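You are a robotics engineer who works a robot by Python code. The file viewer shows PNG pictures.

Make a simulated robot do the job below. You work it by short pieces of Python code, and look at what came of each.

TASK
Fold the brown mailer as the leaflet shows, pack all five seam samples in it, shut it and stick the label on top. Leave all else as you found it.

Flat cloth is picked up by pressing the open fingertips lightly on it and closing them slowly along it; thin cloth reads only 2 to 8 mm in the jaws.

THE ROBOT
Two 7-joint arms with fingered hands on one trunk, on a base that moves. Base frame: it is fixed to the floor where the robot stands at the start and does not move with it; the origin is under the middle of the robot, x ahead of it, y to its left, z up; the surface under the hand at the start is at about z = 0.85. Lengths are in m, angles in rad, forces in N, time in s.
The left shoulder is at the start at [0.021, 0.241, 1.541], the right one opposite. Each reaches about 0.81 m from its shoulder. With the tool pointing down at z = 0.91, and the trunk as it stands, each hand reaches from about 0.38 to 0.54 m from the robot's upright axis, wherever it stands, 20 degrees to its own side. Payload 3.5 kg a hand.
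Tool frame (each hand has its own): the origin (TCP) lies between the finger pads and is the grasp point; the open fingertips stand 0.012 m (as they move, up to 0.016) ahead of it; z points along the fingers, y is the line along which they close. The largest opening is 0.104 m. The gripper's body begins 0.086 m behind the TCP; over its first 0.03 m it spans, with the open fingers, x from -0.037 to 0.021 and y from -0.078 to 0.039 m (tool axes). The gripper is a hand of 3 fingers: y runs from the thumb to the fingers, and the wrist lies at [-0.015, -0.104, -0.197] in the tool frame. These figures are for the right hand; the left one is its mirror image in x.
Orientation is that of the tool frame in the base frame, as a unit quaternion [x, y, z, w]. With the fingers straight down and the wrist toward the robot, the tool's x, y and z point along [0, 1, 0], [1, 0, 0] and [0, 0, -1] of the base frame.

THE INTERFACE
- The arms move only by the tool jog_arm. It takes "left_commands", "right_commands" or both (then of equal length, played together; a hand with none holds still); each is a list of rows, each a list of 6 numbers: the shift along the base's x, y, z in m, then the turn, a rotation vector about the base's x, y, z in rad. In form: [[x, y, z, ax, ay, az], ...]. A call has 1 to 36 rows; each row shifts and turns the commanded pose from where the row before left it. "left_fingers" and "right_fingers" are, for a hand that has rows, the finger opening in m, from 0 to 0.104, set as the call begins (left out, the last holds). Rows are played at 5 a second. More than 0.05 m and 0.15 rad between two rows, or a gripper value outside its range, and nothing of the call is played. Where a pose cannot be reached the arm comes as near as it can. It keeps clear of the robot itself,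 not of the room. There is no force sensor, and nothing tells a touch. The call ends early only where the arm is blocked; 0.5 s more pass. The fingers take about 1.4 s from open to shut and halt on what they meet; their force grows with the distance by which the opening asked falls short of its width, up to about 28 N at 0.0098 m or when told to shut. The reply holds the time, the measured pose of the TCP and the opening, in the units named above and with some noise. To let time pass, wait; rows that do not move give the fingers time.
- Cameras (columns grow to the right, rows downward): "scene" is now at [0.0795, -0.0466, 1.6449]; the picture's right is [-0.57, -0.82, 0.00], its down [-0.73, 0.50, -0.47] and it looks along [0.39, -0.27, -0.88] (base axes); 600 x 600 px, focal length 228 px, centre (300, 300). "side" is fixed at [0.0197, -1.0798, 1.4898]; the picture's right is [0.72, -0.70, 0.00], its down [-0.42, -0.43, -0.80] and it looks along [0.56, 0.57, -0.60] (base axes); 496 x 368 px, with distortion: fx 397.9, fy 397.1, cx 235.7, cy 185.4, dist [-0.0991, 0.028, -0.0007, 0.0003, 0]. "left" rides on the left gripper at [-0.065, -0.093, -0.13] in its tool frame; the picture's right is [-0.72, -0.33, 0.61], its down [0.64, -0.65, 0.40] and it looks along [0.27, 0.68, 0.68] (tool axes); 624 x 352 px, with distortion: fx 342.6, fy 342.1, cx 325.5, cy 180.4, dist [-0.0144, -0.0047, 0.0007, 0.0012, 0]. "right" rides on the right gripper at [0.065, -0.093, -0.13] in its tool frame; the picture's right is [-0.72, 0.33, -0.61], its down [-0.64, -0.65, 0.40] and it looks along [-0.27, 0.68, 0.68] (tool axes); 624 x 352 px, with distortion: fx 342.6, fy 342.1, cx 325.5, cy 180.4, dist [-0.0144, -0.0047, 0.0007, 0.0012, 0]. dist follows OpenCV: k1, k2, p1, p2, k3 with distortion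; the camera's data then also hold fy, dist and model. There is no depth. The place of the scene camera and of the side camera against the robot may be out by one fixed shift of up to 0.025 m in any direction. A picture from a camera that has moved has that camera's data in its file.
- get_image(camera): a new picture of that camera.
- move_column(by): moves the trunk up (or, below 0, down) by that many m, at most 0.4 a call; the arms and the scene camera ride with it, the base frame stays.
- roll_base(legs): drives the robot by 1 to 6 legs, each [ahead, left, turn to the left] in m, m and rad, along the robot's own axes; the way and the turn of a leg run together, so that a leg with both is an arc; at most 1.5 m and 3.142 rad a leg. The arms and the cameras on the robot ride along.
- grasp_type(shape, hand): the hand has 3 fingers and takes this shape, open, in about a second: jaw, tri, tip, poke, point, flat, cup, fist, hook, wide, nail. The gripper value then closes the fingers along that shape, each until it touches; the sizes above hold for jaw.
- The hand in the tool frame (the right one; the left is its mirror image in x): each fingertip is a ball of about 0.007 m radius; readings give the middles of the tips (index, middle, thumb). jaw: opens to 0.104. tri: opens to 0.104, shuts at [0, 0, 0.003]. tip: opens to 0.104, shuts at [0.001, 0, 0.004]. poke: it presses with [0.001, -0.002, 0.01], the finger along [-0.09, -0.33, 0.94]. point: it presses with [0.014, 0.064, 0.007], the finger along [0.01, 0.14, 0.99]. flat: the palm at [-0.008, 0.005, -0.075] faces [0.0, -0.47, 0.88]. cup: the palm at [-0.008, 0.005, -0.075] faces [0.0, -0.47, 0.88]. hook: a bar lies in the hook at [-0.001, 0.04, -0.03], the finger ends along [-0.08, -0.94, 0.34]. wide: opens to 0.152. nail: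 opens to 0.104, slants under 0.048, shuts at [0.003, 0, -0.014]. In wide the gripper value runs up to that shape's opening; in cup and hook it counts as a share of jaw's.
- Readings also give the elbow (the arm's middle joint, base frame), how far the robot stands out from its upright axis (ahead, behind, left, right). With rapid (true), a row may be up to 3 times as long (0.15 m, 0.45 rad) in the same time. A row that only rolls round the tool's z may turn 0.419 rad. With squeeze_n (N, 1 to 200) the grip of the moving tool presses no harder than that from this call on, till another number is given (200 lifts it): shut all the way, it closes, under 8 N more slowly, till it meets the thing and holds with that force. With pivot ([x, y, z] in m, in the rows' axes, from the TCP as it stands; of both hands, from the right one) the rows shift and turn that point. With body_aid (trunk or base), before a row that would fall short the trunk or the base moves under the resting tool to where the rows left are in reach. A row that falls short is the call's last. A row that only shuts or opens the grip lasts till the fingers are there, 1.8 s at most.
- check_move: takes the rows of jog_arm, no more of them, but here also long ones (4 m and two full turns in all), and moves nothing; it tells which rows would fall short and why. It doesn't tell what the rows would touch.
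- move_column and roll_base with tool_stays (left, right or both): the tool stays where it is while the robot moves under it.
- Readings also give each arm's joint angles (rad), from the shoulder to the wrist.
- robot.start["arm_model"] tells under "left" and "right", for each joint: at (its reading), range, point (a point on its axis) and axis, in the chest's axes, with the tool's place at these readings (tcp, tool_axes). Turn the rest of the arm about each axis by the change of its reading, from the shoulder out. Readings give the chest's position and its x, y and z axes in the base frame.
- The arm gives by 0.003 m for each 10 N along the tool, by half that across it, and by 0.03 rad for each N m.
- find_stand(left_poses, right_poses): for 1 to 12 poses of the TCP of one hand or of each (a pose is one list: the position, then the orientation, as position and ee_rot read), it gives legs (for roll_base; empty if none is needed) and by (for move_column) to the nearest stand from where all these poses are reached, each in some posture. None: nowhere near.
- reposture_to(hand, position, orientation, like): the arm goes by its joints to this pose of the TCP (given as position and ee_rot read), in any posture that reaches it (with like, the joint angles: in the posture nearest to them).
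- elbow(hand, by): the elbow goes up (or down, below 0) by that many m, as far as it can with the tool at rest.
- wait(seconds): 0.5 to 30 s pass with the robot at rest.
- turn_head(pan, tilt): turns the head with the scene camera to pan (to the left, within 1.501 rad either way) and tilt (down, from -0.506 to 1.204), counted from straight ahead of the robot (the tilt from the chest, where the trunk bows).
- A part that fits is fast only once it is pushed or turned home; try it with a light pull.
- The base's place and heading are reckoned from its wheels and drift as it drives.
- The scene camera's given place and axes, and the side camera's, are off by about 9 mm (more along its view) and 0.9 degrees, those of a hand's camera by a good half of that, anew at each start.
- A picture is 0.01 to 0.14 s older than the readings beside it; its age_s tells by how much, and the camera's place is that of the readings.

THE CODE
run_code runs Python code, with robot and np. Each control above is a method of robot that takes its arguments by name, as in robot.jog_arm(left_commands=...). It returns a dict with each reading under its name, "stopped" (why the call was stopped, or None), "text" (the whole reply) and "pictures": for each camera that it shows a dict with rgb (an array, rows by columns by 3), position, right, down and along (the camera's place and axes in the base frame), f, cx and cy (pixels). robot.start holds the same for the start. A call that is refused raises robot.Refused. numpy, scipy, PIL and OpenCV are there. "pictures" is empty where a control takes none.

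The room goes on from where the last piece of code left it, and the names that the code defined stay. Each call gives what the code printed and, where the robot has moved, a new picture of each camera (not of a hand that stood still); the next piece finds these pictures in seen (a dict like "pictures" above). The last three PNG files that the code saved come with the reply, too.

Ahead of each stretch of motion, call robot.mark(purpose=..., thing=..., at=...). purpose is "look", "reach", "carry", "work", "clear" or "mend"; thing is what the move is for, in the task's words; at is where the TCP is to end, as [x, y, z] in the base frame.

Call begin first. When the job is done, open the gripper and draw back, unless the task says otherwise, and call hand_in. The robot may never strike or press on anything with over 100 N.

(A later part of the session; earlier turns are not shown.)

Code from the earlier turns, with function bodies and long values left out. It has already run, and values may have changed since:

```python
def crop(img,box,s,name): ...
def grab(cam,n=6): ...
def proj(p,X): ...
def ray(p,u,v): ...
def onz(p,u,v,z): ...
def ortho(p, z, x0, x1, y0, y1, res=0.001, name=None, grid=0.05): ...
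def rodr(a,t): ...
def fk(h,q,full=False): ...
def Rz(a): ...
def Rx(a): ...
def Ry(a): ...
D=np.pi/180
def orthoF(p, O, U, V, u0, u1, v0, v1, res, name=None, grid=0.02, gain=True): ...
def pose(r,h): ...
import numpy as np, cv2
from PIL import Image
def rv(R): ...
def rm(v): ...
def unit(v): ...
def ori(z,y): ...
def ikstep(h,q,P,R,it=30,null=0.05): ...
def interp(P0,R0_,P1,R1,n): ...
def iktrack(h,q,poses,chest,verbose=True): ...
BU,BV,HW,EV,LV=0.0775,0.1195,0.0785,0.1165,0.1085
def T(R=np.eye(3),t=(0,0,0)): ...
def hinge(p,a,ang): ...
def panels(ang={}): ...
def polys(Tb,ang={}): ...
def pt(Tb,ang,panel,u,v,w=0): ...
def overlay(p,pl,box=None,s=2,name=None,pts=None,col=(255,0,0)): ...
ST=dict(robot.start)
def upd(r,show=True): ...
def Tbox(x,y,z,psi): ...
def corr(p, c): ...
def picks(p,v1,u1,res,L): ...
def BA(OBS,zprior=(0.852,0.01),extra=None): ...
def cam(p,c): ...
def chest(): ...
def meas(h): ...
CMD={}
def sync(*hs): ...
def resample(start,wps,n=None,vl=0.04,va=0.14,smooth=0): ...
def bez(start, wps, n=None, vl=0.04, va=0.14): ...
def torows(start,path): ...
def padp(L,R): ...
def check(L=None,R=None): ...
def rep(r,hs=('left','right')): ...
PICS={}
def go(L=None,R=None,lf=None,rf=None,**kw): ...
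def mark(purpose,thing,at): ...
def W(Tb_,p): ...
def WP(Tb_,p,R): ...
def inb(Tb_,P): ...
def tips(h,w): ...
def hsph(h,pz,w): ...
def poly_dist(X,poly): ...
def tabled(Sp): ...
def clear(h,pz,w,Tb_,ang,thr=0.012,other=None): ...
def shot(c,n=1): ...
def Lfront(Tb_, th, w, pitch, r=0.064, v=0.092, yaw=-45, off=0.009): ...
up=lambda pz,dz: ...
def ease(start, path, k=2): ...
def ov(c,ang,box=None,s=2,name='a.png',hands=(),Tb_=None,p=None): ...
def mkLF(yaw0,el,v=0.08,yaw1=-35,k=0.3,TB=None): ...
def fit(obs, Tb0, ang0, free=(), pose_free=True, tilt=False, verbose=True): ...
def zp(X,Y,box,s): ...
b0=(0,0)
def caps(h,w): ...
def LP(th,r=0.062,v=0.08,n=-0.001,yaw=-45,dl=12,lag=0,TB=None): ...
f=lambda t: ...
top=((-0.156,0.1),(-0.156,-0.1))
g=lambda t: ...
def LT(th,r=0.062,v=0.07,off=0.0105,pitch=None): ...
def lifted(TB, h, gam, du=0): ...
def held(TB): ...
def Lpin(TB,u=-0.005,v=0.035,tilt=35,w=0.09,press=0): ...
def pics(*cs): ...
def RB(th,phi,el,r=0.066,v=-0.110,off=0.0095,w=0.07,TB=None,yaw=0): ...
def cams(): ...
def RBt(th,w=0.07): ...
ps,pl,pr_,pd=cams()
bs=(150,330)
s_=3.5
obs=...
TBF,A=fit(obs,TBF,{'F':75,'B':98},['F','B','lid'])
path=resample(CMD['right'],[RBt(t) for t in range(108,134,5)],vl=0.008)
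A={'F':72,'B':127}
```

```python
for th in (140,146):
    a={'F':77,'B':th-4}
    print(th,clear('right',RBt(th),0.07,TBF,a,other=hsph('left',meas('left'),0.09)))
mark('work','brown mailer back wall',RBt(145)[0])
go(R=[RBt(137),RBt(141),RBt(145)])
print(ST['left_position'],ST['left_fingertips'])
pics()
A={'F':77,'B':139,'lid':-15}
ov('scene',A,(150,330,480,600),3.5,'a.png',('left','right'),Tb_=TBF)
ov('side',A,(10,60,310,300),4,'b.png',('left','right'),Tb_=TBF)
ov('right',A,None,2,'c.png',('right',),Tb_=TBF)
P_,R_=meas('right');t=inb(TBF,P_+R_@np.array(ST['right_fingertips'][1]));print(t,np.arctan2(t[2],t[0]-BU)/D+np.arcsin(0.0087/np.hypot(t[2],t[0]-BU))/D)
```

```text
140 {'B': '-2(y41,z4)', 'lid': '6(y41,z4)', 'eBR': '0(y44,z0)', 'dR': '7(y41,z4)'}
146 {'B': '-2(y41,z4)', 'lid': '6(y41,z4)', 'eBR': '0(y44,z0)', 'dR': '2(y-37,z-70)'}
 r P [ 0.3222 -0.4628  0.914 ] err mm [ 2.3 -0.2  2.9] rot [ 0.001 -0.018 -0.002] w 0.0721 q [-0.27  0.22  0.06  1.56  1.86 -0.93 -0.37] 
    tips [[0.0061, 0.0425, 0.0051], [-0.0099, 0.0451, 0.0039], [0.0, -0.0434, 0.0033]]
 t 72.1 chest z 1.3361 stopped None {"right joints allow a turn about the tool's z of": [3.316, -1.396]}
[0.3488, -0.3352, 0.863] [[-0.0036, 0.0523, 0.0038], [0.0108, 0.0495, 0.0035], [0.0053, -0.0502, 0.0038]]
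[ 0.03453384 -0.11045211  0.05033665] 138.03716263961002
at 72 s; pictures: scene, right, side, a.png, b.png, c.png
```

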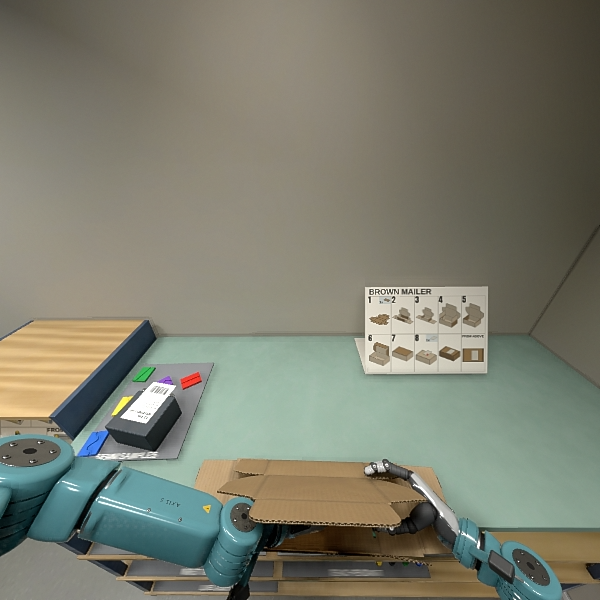

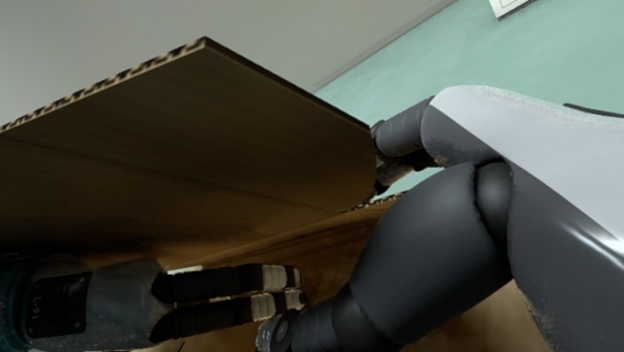

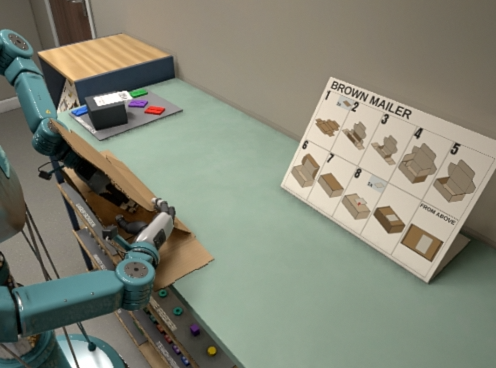

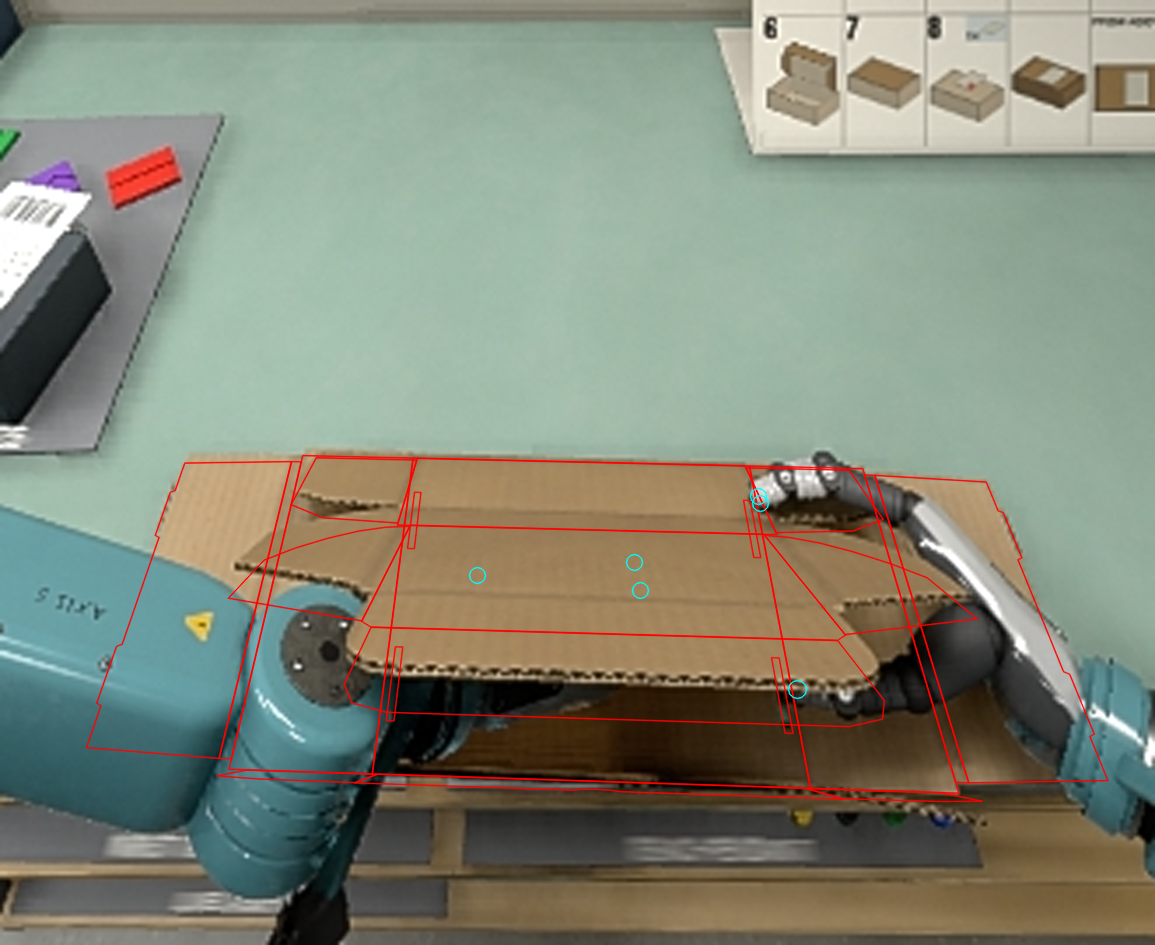

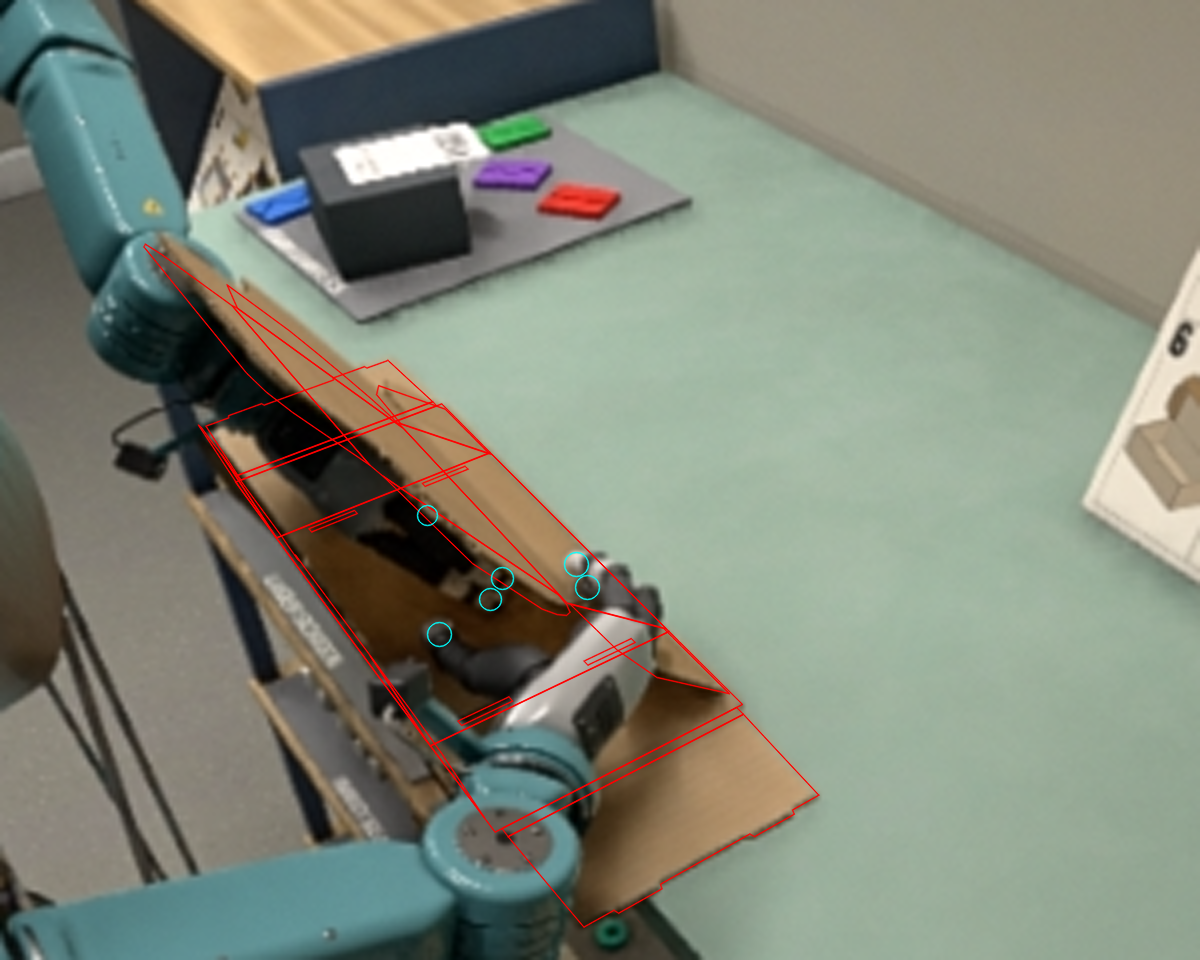

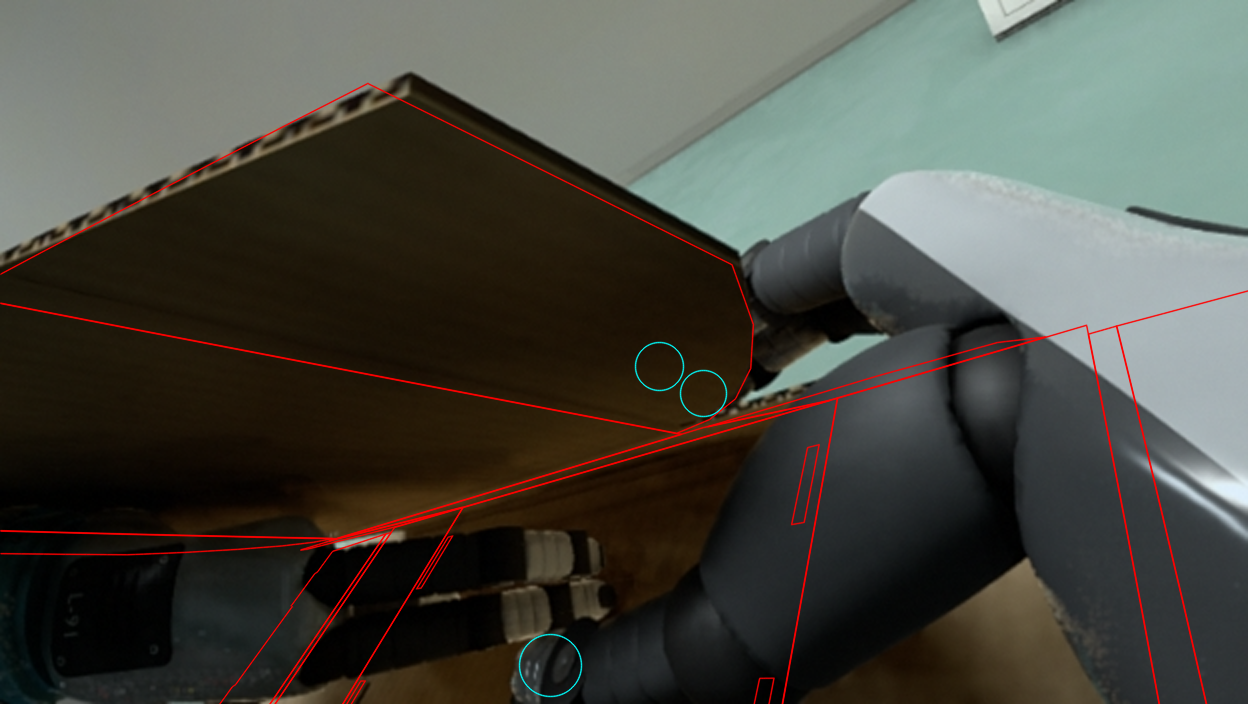

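```python
mark('work','brown mailer back wall',RBt(150)[0])
go(R=[RBt(148),RBt(151)])
P_,R_=meas('right');t=inb(TBF,P_+R_@np.array(ST['right_fingertips'][1]));print(t,np.arctan2(t[2],t[0]-BU)/D+np.arcsin(0.0087/np.hypot(t[2],t[0]-BU))/D)
pics('scene','side')
ov('scene',{'F':77,'B':140,'lid':-22},(150,330,480,600),3.5,'b.png',('left','right'),Tb_=TBF)
r=upd(robot.wait(seconds=3),False)
path=resample(CMD['right'],[RBt(t) for t in range(145,61,-5)],vl=0.016)
mark('work','brown mailer back wall',path[-1][0])
go(R=path)
pics()
A={'F':77,'B':72}
ov('scene',A,(150,270,480,600),3.5,'a.png',('left','right'),Tb_=TBF)
ov('right',A,None,2,'c.png',('right',),Tb_=TBF)
```

```text
r P [ 0.3182 -0.4614  0.912 ] err mm [2.8 0.7 6.2] rot [ 0.001 -0.028 -0.003] w 0.0725 q [-0.28  0.22  0.07  1.55  1.88 -0.94 -0.4 ] 
    tips [[0.0061, 0.0425, 0.0051], [-0.0099, 0.0451, 0.0039], [0.0, -0.0434, 0.0033]]
 t 73.0 chest z 1.3361 stopped None {"right joints allow a turn about the tool's z of": [3.316, -1.396]}
[ 0.03052303 -0.10952005  0.04879287] 141.29366278263396
 r P [ 0.4294 -0.4683  0.9484] err mm [-0.8 -0.3 -0.2] rot [ 0.002  0.001 -0.001] w 0.0712 q [ 0.15  0.47 -0.24  1.66  1.18 -1.05  1.31] 
    tips [[0.0061, 0.0425, 0.0051], [-0.011, 0.0429, 0.0038], [0.0, -0.0434, 0.0033]]
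 t 78.3 chest z 1.336 stopped None {"right joints allow a turn about the tool's z of": [1.745, -1.92]}
at 78 s; pictures: scene, right, side, b.png, a.png, c.png
```

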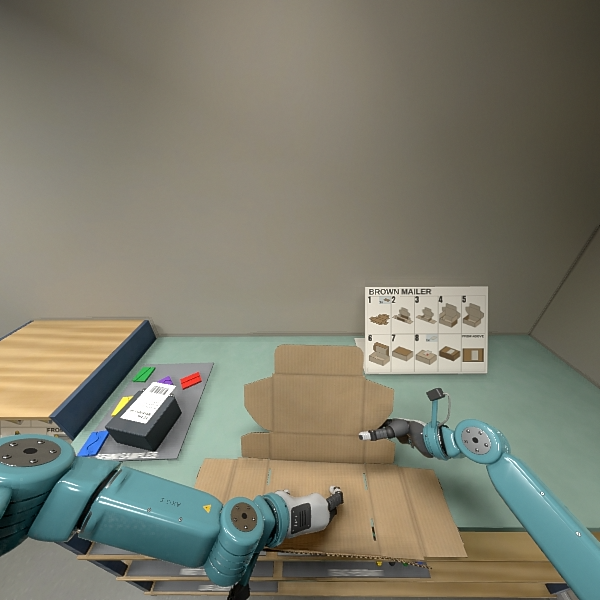

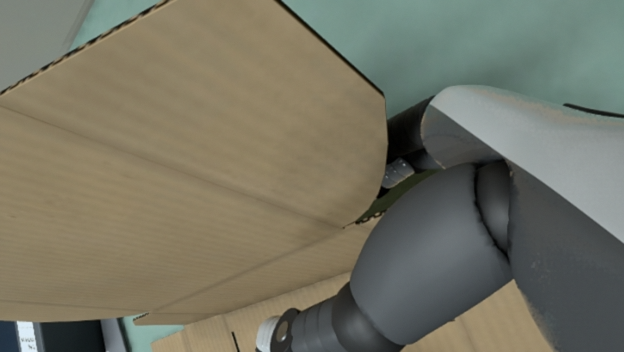

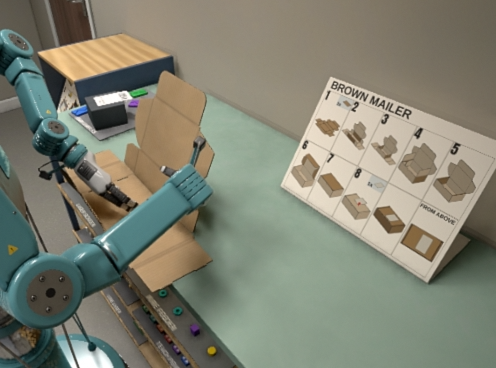

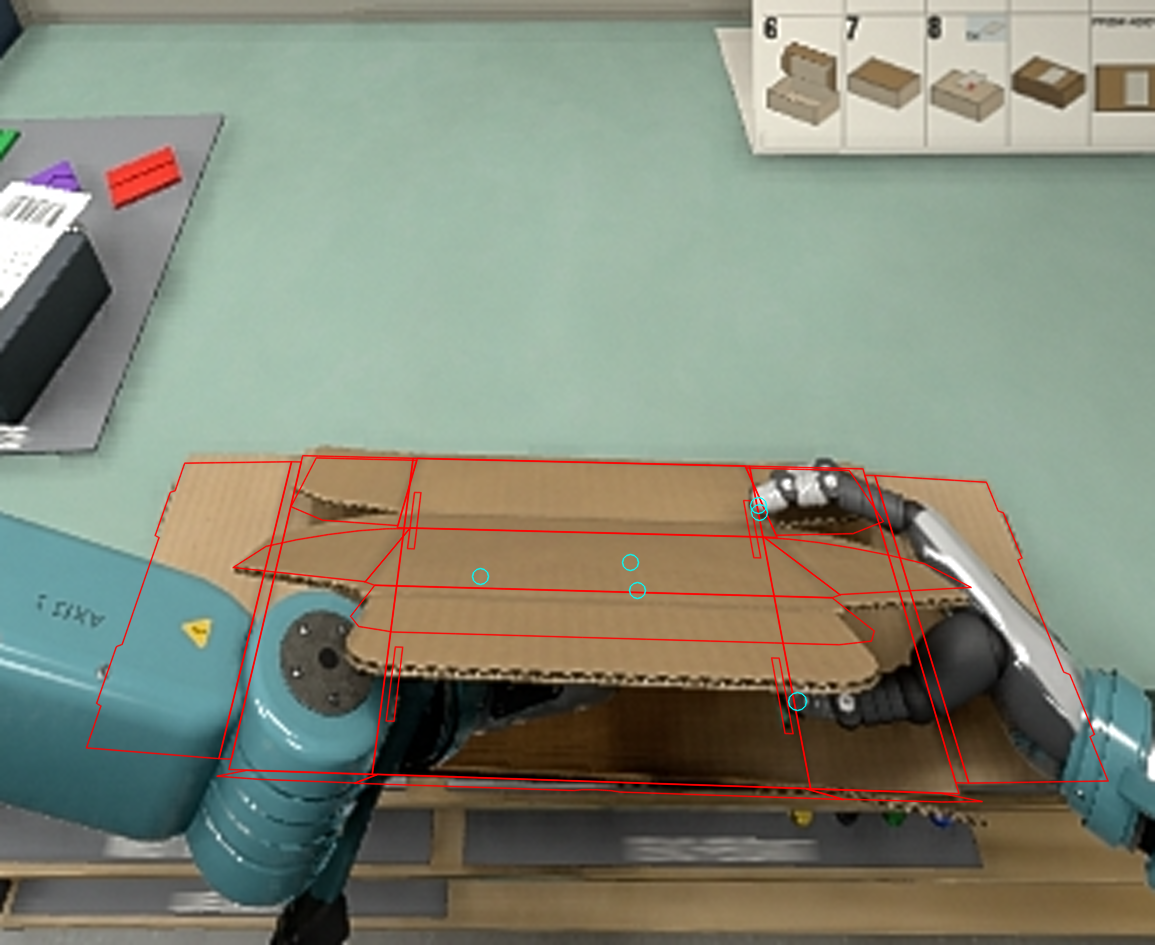

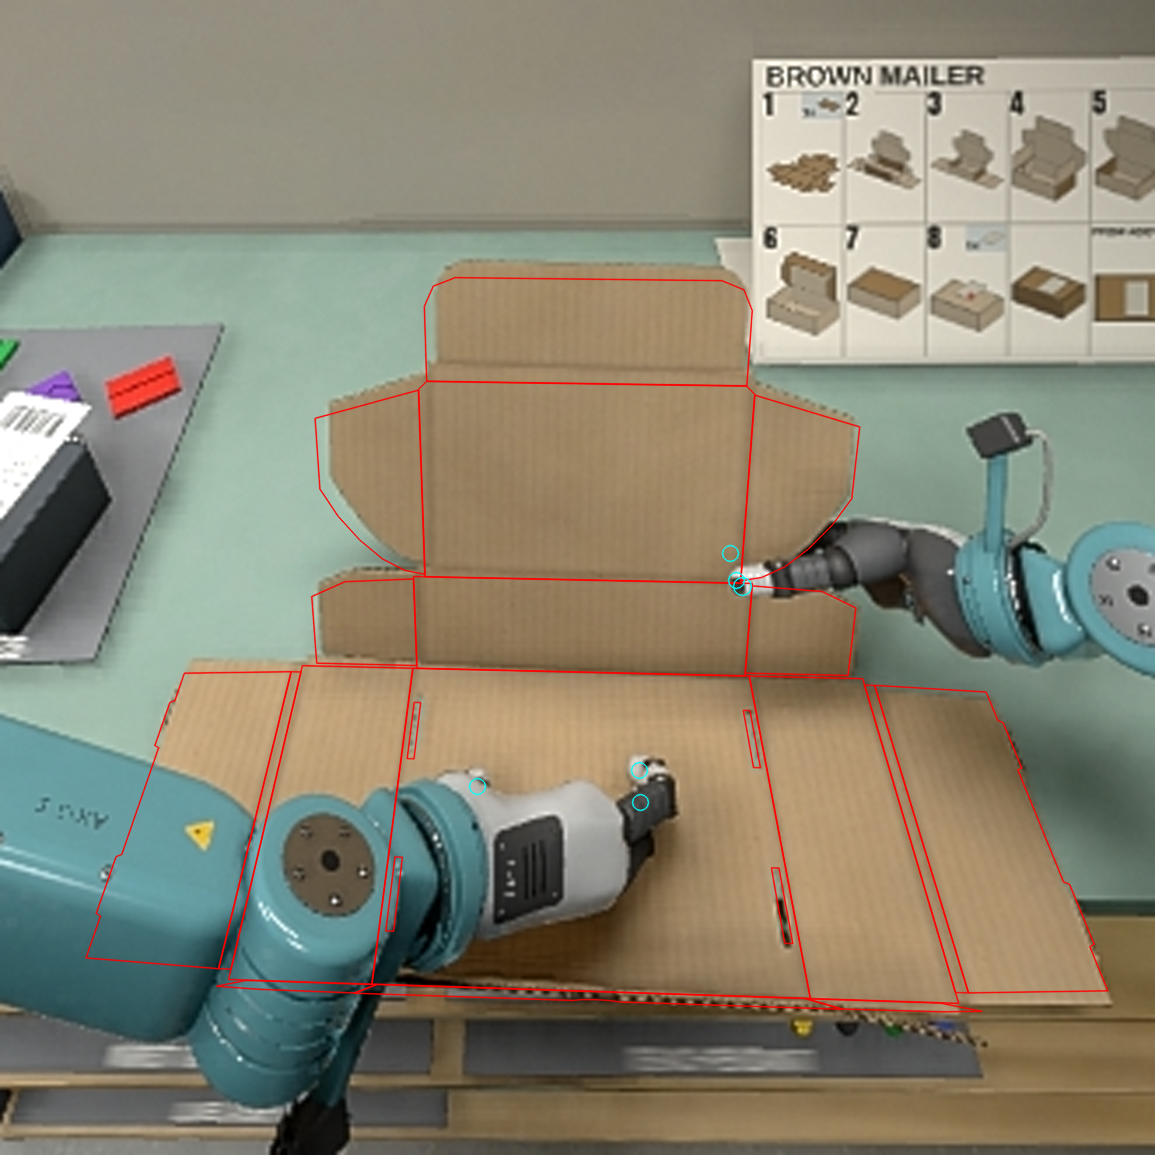

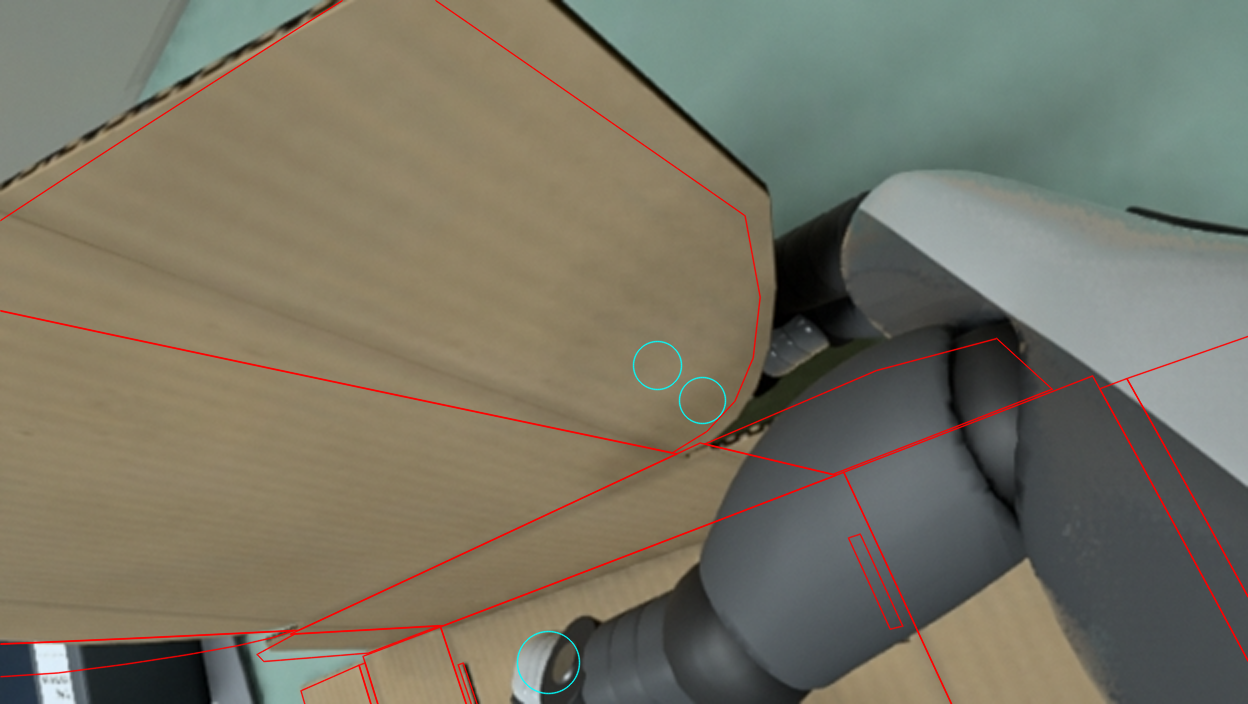

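```python
import inspect
pics()
ang={'F':77,'B':72,'lid':-5,'eFR':-7}
ov('scene',ang,(150,270,480,600),3.5,'a.png',Tb_=TBF)
ov('side',ang,(40,60,340,300),4,'b.png',Tb_=TBF)
im=np.vstack([PICS['left']['rgb'],PICS['right']['rgb']]); Image.fromarray(cv2.resize(im,None,fx=1.6,fy=1.6,interpolation=cv2.INTER_CUBIC)).save('c.png')
print({k:(np.round(v,3).tolist() if isinstance(v,(list,tuple,np.ndarray)) else v) for k,v in ST.items() if k!='text'})
```

```text
-2.018, 1.812, -0.229, -0.658, 0.607], 'left_elbow': [0.285, 0.023, 1.165], 'right_position': [0.429, -0.468, 0.948], 'right_ee_rot': [0.747, 0.207, 0.231, -0.587], 'right_width': 0.0712, 'right_shape': 'jaw', 'right_fingertips': [[0.006, 0.042, 0.005], [-0.011, 0.043, 0.004], [0.0, -0.043, 0.003]], 'right_joint angles': [0.15, 0.469, -0.237, 1.655, 1.176, -1.054, 1.307], 'right_elbow': [0.059, -0.673, 1.067], 'trunk travel left (down, up)': [-0.43, 0.324], 'robot x, y, heading': [-0.007, -0.299, -0.073], 'stands out': [0.494, 0.24, 0.411, 0.44], 'chest position': [0.009, -0.3, 1.336], 'chest axes': [[0.996, -0.07, -0.046], [0.07, 0.998, -0.0], [0.046, -0.003, 0.999]], 'head pan, tilt': [-0.002, 0.552], 'pictures': {'scene': {'position': array([ 0.0795, -0.0466,  1.6449]), 'right': array([-0.5653, -0.8249,  0.    ]), 'down': array([-0.7266,  0.498 , -0.4733]), 'along': array([ 0.3904, -0.2676, -0.8809]), 'f': 228.5, 'cx': 300.0, 'cy': 300.0, 'age_s': 0.027, 'rgb': array([[[133, 128, 113],
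        [135, 129, 114],
        [136, 131, 116],
        ...,
        [ 84,  80,  68],
        [ 83,  79,  67],
        [ 83,  79,  66]],

       [[134, 129, 113],
        [135, 130, 115],
        [134, 129, 114],
        ...,
        [ 82,  78,  66],
        [ 84,  80,  67],
        [ 84,  80,  67]],

       [[133, 128, 113],
        [134, 130, 114],
        [133, 129, 113],
        ...,
        [ 82,  79,  66],
        [ 84,  80,  67],
        [ 85,  80,  68]],

       ...,

       [[ 86,  85,  78],
        [ 84,  83,  76],
        [ 84,  83,  77],
        ...,
        [ 60,  56,  48],
        [ 61,  57,  49],
        [ 60,  57,  48]],

       [[ 85,  85,  78],
        [ 82,  82,  75],
        [ 84,  84,  77],
        ...,
        [ 60,  57,  49],
        [ 60,  57,  48],
        [ 60,  57,  48]],

       [[ 86,  85,  79],
        [ 85,  85,  78],
        [ 86,  87,  80],
        ...,
        [ 61,  58,  49],
        [ 60,  58,  48],
        [ 60,  57,  48]]], shape=(600, 600, 3), dtype=uint8)}, 'right': {'position': array([ 0.1939, -0.3468,  1.1632]), 'right': array([ 0.3273, -0.7191,  0.613 ]), 'down': array([-0.6526, -0.6411, -0.4038]), 'along': array([ 0.6834, -0.268 , -0.6791]), 'f': 342.6, 'cx': 325.5, 'cy': 180.4, 'fy': 342.1, 'dist': array([-0.0144, -0.0047,  0.0007,  0.0012,  0.    ]), 'model': 'radial', 'age_s': 0.046, 'rgb': array([[[169, 152, 119],
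        [170, 154, 120],
        [171, 155, 122],
        ...,
        [120, 123, 114],
        [120, 123, 114],
        [121, 123, 114]],

       [[171, 155, 122],
        [171, 155, 122],
        [173, 156, 123],
        ...,
        [120, 123, 114],
        [120, 123, 114],
        [121, 123, 115]],

       [[174, 157, 124],
        [174, 156, 123],
        [174, 156, 123],
        ...,
        [121, 123, 114],
        [121, 124, 115],
        [120, 123, 115]],

       ...,

       [[118, 121, 119],
        [118, 122, 120],
        [116, 121, 118],
        ...,
        [ 26,  29,  27],
        [ 27,  31,  29],
        [ 27,  31,  30]],

       [[116, 120, 118],
        [117, 122, 119],
        [117, 122, 119],
        ...,
        [ 26,  29,  28],
        [ 26,  29,  28],
        [ 27,  30,  30]],

       [[114, 119, 117],
        [115, 119, 117],
        [117, 122, 120],
        ...,
        [ 27,  29,  29],
        [ 26,  29,  28],
        [ 25,  28,  27]]], shape=(352, 624, 3), dtype=uint8)}, 'left': {'position': array([ 0.1867, -0.109 ,  1.196 ]), 'right': array([-0.3281, -0.7194, -0.6121]), 'down': array([-0.6534,  0.6409, -0.403 ]), 'along': array([ 0.6822,  0.2678, -0.6803]), 'f': 342.6, 'cx': 325.5, 'cy': 180.4, 'fy': 342.1, 'dist': array([-0.0144, -0.0047,  0.0007,  0.0012,  0.    ]), 'model': 'radial', 'age_s': 0.026, 'rgb': array([[[150, 134, 118],
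        [149, 135, 117],
        [149, 135, 117],
        ...,
        [209, 167, 124],
        [209, 167, 124],
        [208, 166, 123]],

       [[150, 135, 119],
        [149, 135, 118],
        [151, 137, 120],
        ...,
        [209, 166, 124],
        [209, 166, 124],
        [207, 165, 122]],

       [[150, 135, 119],
        [149, 135, 118],
        [151, 137, 120],
        ...,
        [212, 169, 126],
        [212, 169, 126],
        [211, 169, 124]],

       ...,

       [[ 26,  44,  38],
        [ 25,  42,  37],
        [ 25,  42,  37],
        ...,
        [126, 116, 105],
        [125, 115, 104],
        [125, 115, 104]],

       [[ 26,  43,  37],
        [ 27,  44,  39],
        [ 26,  43,  39],
        ...,
        [124, 114, 102],
        [123, 112, 101],
        [121, 111, 100]],

       [[ 27,  43,  38],
        [ 27,  43,  38],
        [ 29,  46,  42],
        ...,
        [124, 113, 101],
        [125, 114, 103],
        [123, 113, 102]]], shape=(352, 624, 3), dtype=uint8)}, 'side': {'position': array([ 0.0197, -1.0798,  1.4898]), 'right': array([ 0.7151, -0.699 ,  0.    ]), 'down': array([-0.4211, -0.4308, -0.7982]), 'along': array([ 0.558 ,  0.5708, -0.6024]), 'f': 397.9, 'cx': 235.7, 'cy': 185.4, 'fy': 397.1, 'dist': array([-0.0991,  0.028 , -0.0007,  0.0003,  0.    ]), 'model': 'radial', 'age_s': 0.023, 'rgb': array([[[ 93,  88,  76],
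        [ 92,  87,  76],
        [ 91,  87,  75],
        ...,
        [103,  96,  81],
        [105,  98,  83],
        [105,  97,  82]],

       [[ 92,  88,  76],
        [ 91,  86,  75],
        [ 91,  86,  75],
        ...,
        [103,  96,  81],
        [105,  98,  84],
        [106,  98,  84]],

       [[ 92,  88,  76],
        [ 93,  88,  76],
        [ 92,  87,  75],
        ...,
        [106,  98,  84],
        [106,  98,  84],
        [105,  97,  83]],

       ...,

       [[100, 151, 157],
        [ 99, 150, 156],
        [ 98, 149, 155],
        ...,
        [109, 125, 110],
        [111, 127, 112],
        [111, 125, 110]],

       [[101, 152, 157],
        [102, 153, 159],
        [ 99, 151, 156],
        ...,
        [113, 129, 113],
        [110, 126, 111],
        [111, 127, 112]],

       [[102, 153, 158],
        [100, 152, 156],
        [ 99, 152, 155],
        ...,
        [113, 128, 112],
        [111, 127, 111],
        [111, 127, 112]]], shape=(368, 496, 3), dtype=uint8)}}, 'arm_model': {'left': {'at': [0.17785, 0.06737, -1.22679, 1.7455, -0.41923, -1.51913, 1.21632], 'range': [[-1.15192, 2.96706], [-0.40143, 2.56563], [-2.56563, 2.56563], [0.03491, 2.51327], [-2.86234, 2.86234], [-2.00713, 2.00713], [-3.00197, 3.00197]], 'point': [[0.02, 0.1735, 0.0], [0.02, 0.2405, 0.0], [0.036, 0.2466, -0.0889], [0.0831, 0.2338, -0.2962], [0.1172, 0.1476, -0.3091], [0.1753, -0.0297, -0.2773], [0.2086, -0.0297, -0.3211]], 'axis': [[0.0, -1.0, 0.0], [0.9842, 0.0, 0.1769], [-0.1765, -0.0673, 0.982], [-0.9225, -0.3365, -0.1889], [-0.3073, 0.9367, -0.168], [-0.7476, -0.3469, -0.5664], [-0.6039, -0.0001, 0.7971]], 'slides': [False, False, False, False, False, False, False], 'tcp': [0.2803, -0.0448, -0.4742], 'tool_axes': [[0.0002, 1.0, 0.0002], [1.0, -0.0002, 0.0026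], [0.0026, 0.0002, -1.0]]}, 'right': {'at': [-0.57404, 0.72885, 0.08622, 1.84761, 0.55519, -0.62238, 0.20612], 'range': [[-1.15192, 2.96706], [-0.40143, 2.56563], [-2.56563, 2.56563], [0.03491, 2.51327], [-2.86234, 2.86234], [-2.00713, 2.00713], [-3.00197, 3.00197]], 'point': [[0.02, -0.1735, 0.0], [0.02, -0.2405, 0.0], [-0.0167, -0.3008, -0.0567], [-0.0772, -0.4432, -0.2031], [0.0026, -0.4514, -0.2512], [0.1816, -0.4287, -0.3086], [0.2148, -0.4287, -0.3524]], 'axis': [[0.0, -1.0, 0.0], [-0.8397, 0.0, 0.543], [-0.405, -0.666, -0.6264], [0.288, -0.7432, 0.6039], [0.9454, 0.1202, -0.3029], [0.1644, -0.9785, 0.1246], [0.6041, 0.0, -0.7969]], 'slides': [False, False, False, False, False, False, False], 'tcp': [0.2866, -0.4136, -0.5056], 'tool_axes': [[-0.0012, 1.0, -0.0009], [1.0, 0.0012, 0.0029], [0.0029, -0.0009, -1.0]]}}, 'left hand out of reach, approached as far as the arm can': 'row 1', "left joints allow a turn about the tool's z of": [0.873, -2.094], "right joints allow a turn about the tool's z of": [1.745, -1.92]}
at 78 s; pictures: a.png, b.png, c.png
```

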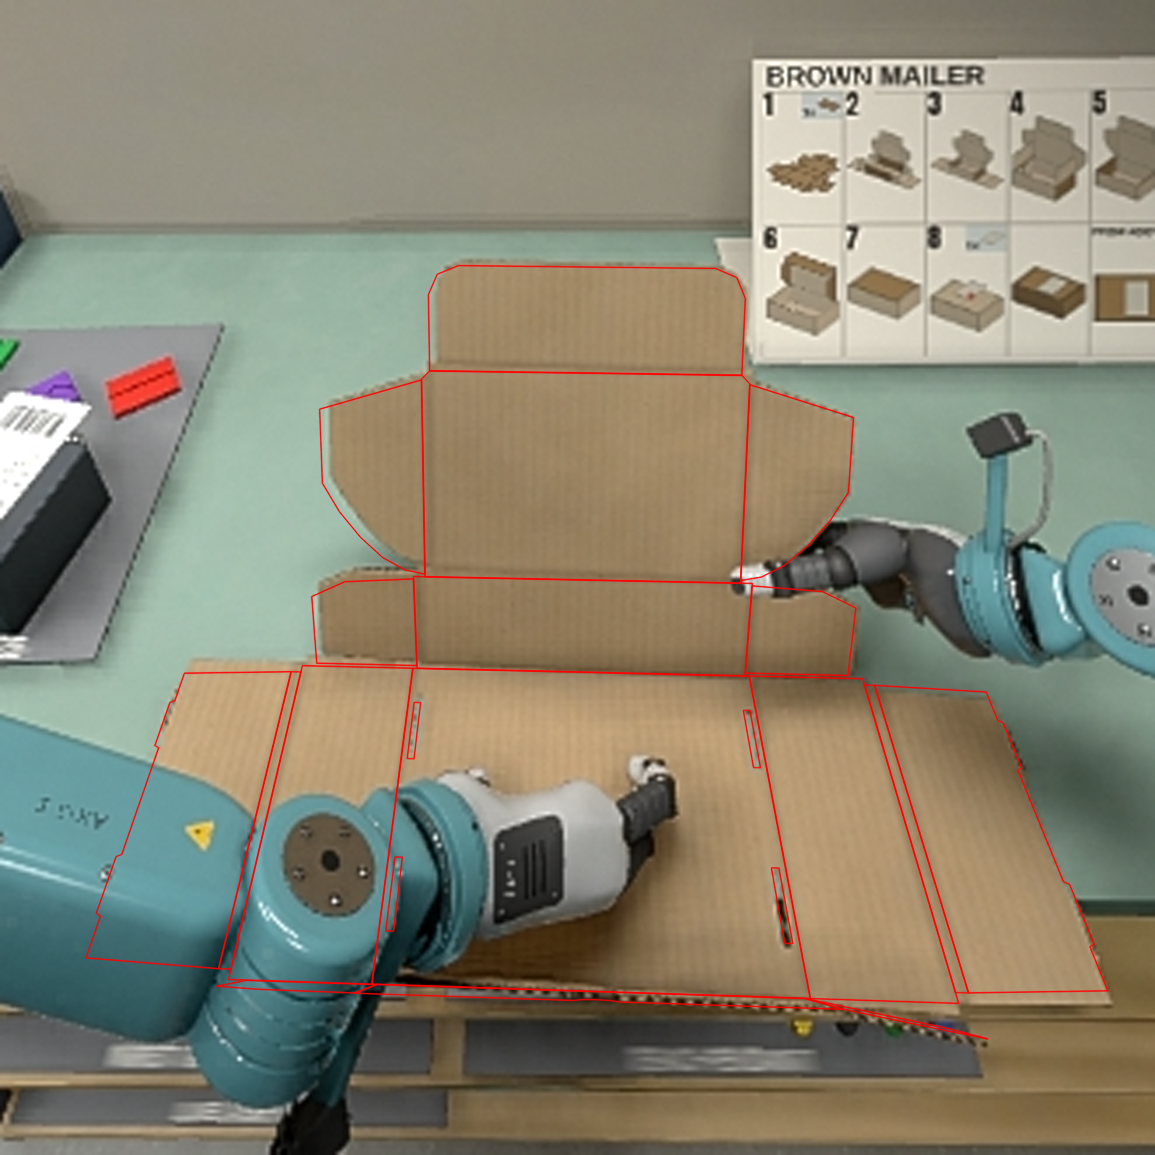

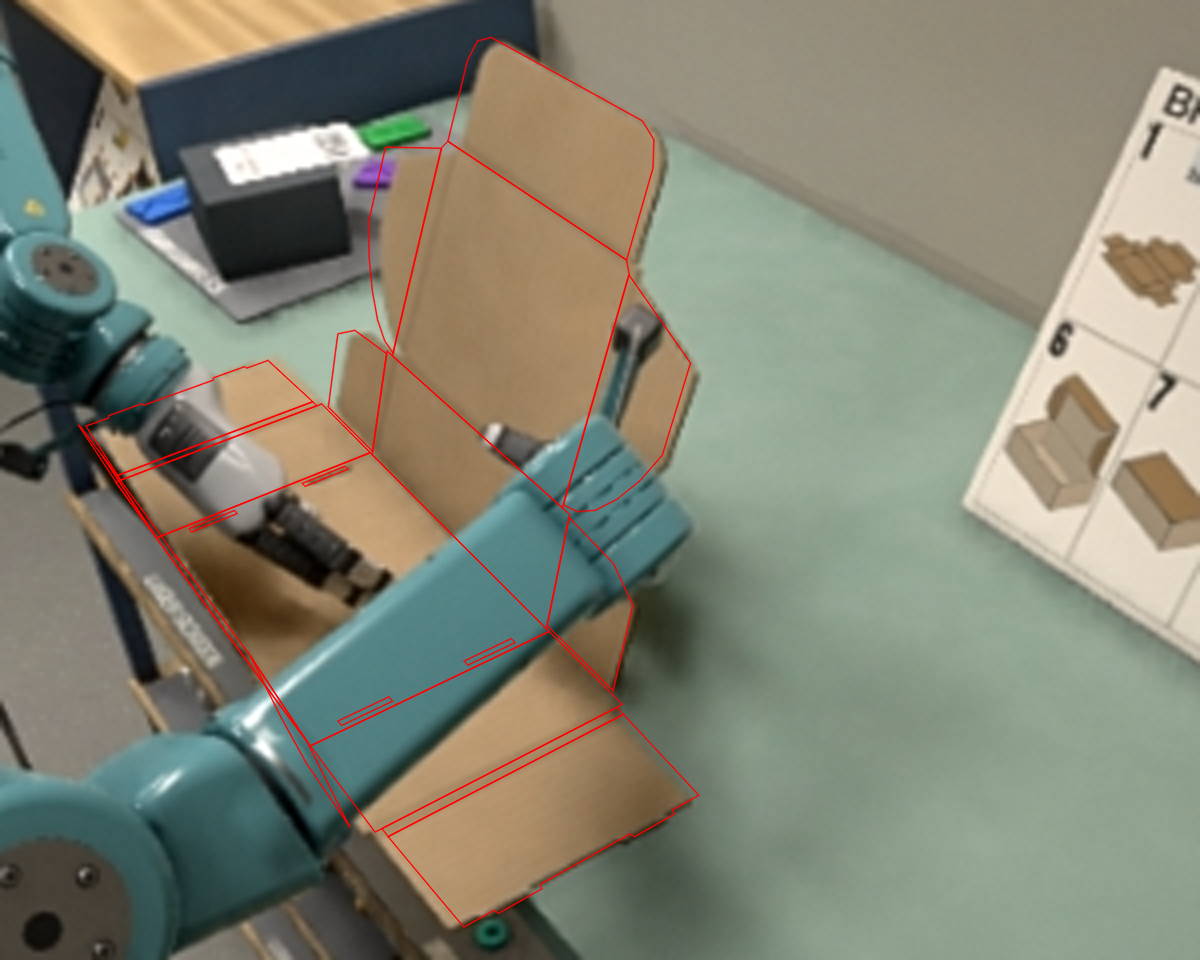

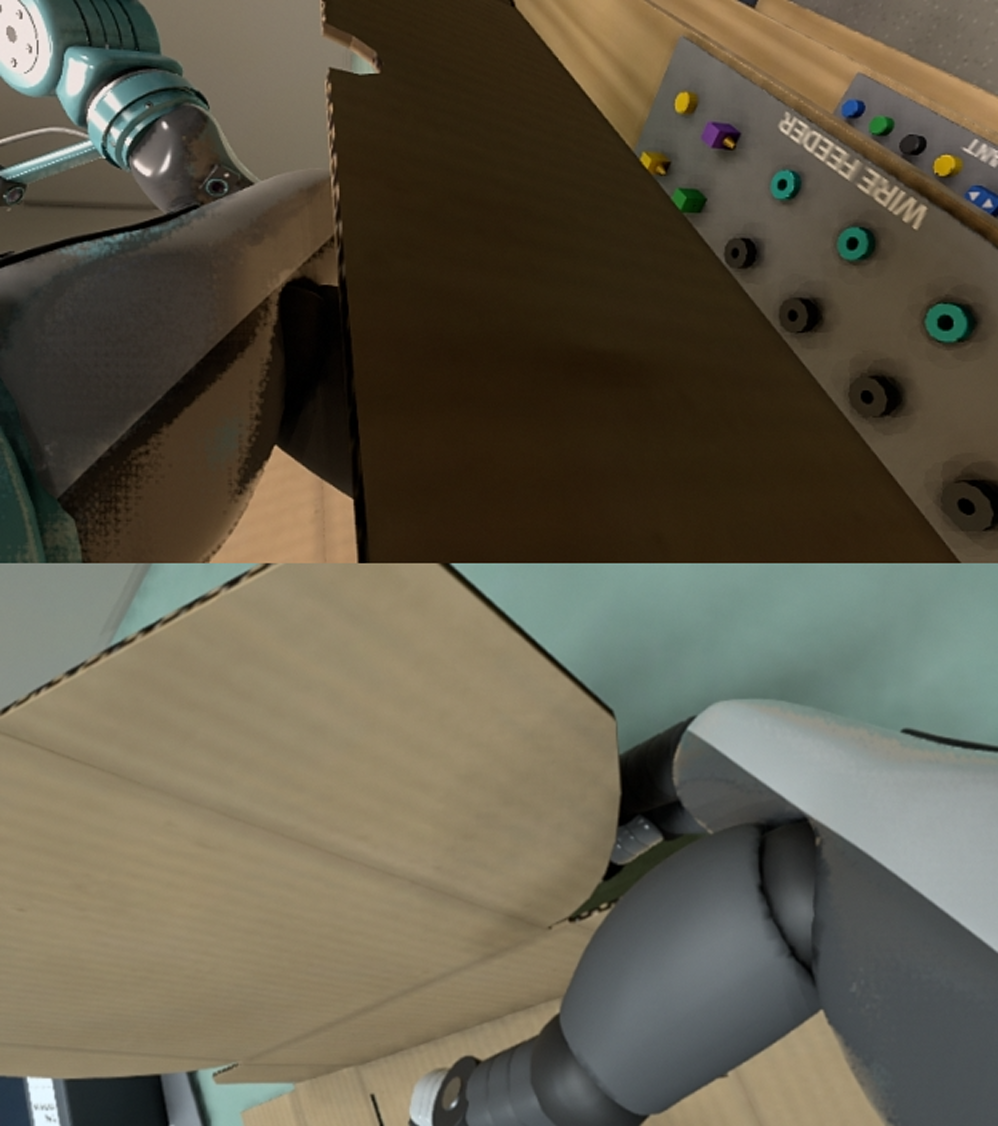

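```python
Pn=panels({})
for k,v in Pn.items(): print(k, np.round(np.array(v[1]),4).tolist())
crop(PICS['scene']['rgb'],(190,330,340,480),8,'a.png')
crop(PICS['scene']['rgb'],(330,330,480,580),5,'b.png')
crop(PICS['side']['rgb'],(40,60,240,300),5,'c.png')
print(CMD)
print(ST['left_joint angles'],ST['right_joint angles'])
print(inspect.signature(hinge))
```

```text
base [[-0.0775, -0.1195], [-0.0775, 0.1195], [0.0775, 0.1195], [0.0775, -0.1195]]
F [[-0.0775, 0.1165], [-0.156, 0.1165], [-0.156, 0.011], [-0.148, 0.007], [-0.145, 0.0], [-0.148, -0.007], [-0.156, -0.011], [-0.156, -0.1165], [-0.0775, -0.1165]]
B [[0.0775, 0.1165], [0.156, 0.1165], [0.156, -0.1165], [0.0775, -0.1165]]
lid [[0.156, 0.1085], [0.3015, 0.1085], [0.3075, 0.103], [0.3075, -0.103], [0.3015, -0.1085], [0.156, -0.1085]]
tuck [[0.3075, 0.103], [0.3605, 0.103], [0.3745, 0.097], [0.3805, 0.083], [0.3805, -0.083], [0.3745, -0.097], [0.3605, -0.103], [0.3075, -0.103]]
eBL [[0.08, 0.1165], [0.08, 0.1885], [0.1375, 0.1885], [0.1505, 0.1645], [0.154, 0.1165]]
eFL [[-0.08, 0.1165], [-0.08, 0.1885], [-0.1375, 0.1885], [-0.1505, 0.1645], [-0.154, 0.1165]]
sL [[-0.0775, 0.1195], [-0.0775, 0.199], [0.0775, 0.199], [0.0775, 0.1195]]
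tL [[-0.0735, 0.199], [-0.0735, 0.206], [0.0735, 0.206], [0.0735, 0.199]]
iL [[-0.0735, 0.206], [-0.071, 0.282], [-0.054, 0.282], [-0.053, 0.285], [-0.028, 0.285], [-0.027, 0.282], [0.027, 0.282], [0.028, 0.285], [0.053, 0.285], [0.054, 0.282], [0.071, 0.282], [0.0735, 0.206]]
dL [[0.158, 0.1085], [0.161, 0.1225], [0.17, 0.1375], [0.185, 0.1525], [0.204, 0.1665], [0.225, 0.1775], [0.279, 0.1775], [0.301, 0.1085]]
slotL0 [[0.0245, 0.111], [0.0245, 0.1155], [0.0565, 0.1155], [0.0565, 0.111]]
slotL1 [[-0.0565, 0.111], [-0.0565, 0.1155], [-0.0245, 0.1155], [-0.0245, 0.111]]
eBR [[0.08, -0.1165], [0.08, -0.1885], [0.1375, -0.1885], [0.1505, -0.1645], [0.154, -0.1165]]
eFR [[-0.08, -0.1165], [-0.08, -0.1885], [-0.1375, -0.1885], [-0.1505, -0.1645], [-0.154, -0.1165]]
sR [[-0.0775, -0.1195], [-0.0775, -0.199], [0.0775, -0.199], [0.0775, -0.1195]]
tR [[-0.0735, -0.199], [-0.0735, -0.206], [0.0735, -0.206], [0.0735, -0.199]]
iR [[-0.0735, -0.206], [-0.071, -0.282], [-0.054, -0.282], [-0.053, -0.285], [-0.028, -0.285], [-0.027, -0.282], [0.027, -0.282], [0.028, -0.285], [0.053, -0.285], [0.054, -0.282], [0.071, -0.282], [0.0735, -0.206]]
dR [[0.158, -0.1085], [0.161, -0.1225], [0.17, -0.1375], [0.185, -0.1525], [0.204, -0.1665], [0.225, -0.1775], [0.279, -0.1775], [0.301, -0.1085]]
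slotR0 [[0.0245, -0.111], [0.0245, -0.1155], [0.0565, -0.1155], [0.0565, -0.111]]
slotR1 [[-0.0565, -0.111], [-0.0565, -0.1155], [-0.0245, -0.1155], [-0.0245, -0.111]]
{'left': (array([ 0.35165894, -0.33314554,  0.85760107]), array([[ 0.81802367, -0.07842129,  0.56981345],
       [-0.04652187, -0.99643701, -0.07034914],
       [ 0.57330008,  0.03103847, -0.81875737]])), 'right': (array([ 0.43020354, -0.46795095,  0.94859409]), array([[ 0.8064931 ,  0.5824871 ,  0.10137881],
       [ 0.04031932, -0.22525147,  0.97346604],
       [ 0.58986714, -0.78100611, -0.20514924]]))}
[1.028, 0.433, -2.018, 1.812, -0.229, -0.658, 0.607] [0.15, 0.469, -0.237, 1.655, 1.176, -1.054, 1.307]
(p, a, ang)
at 78 s; pictures: a.png, b.png, c.png
```

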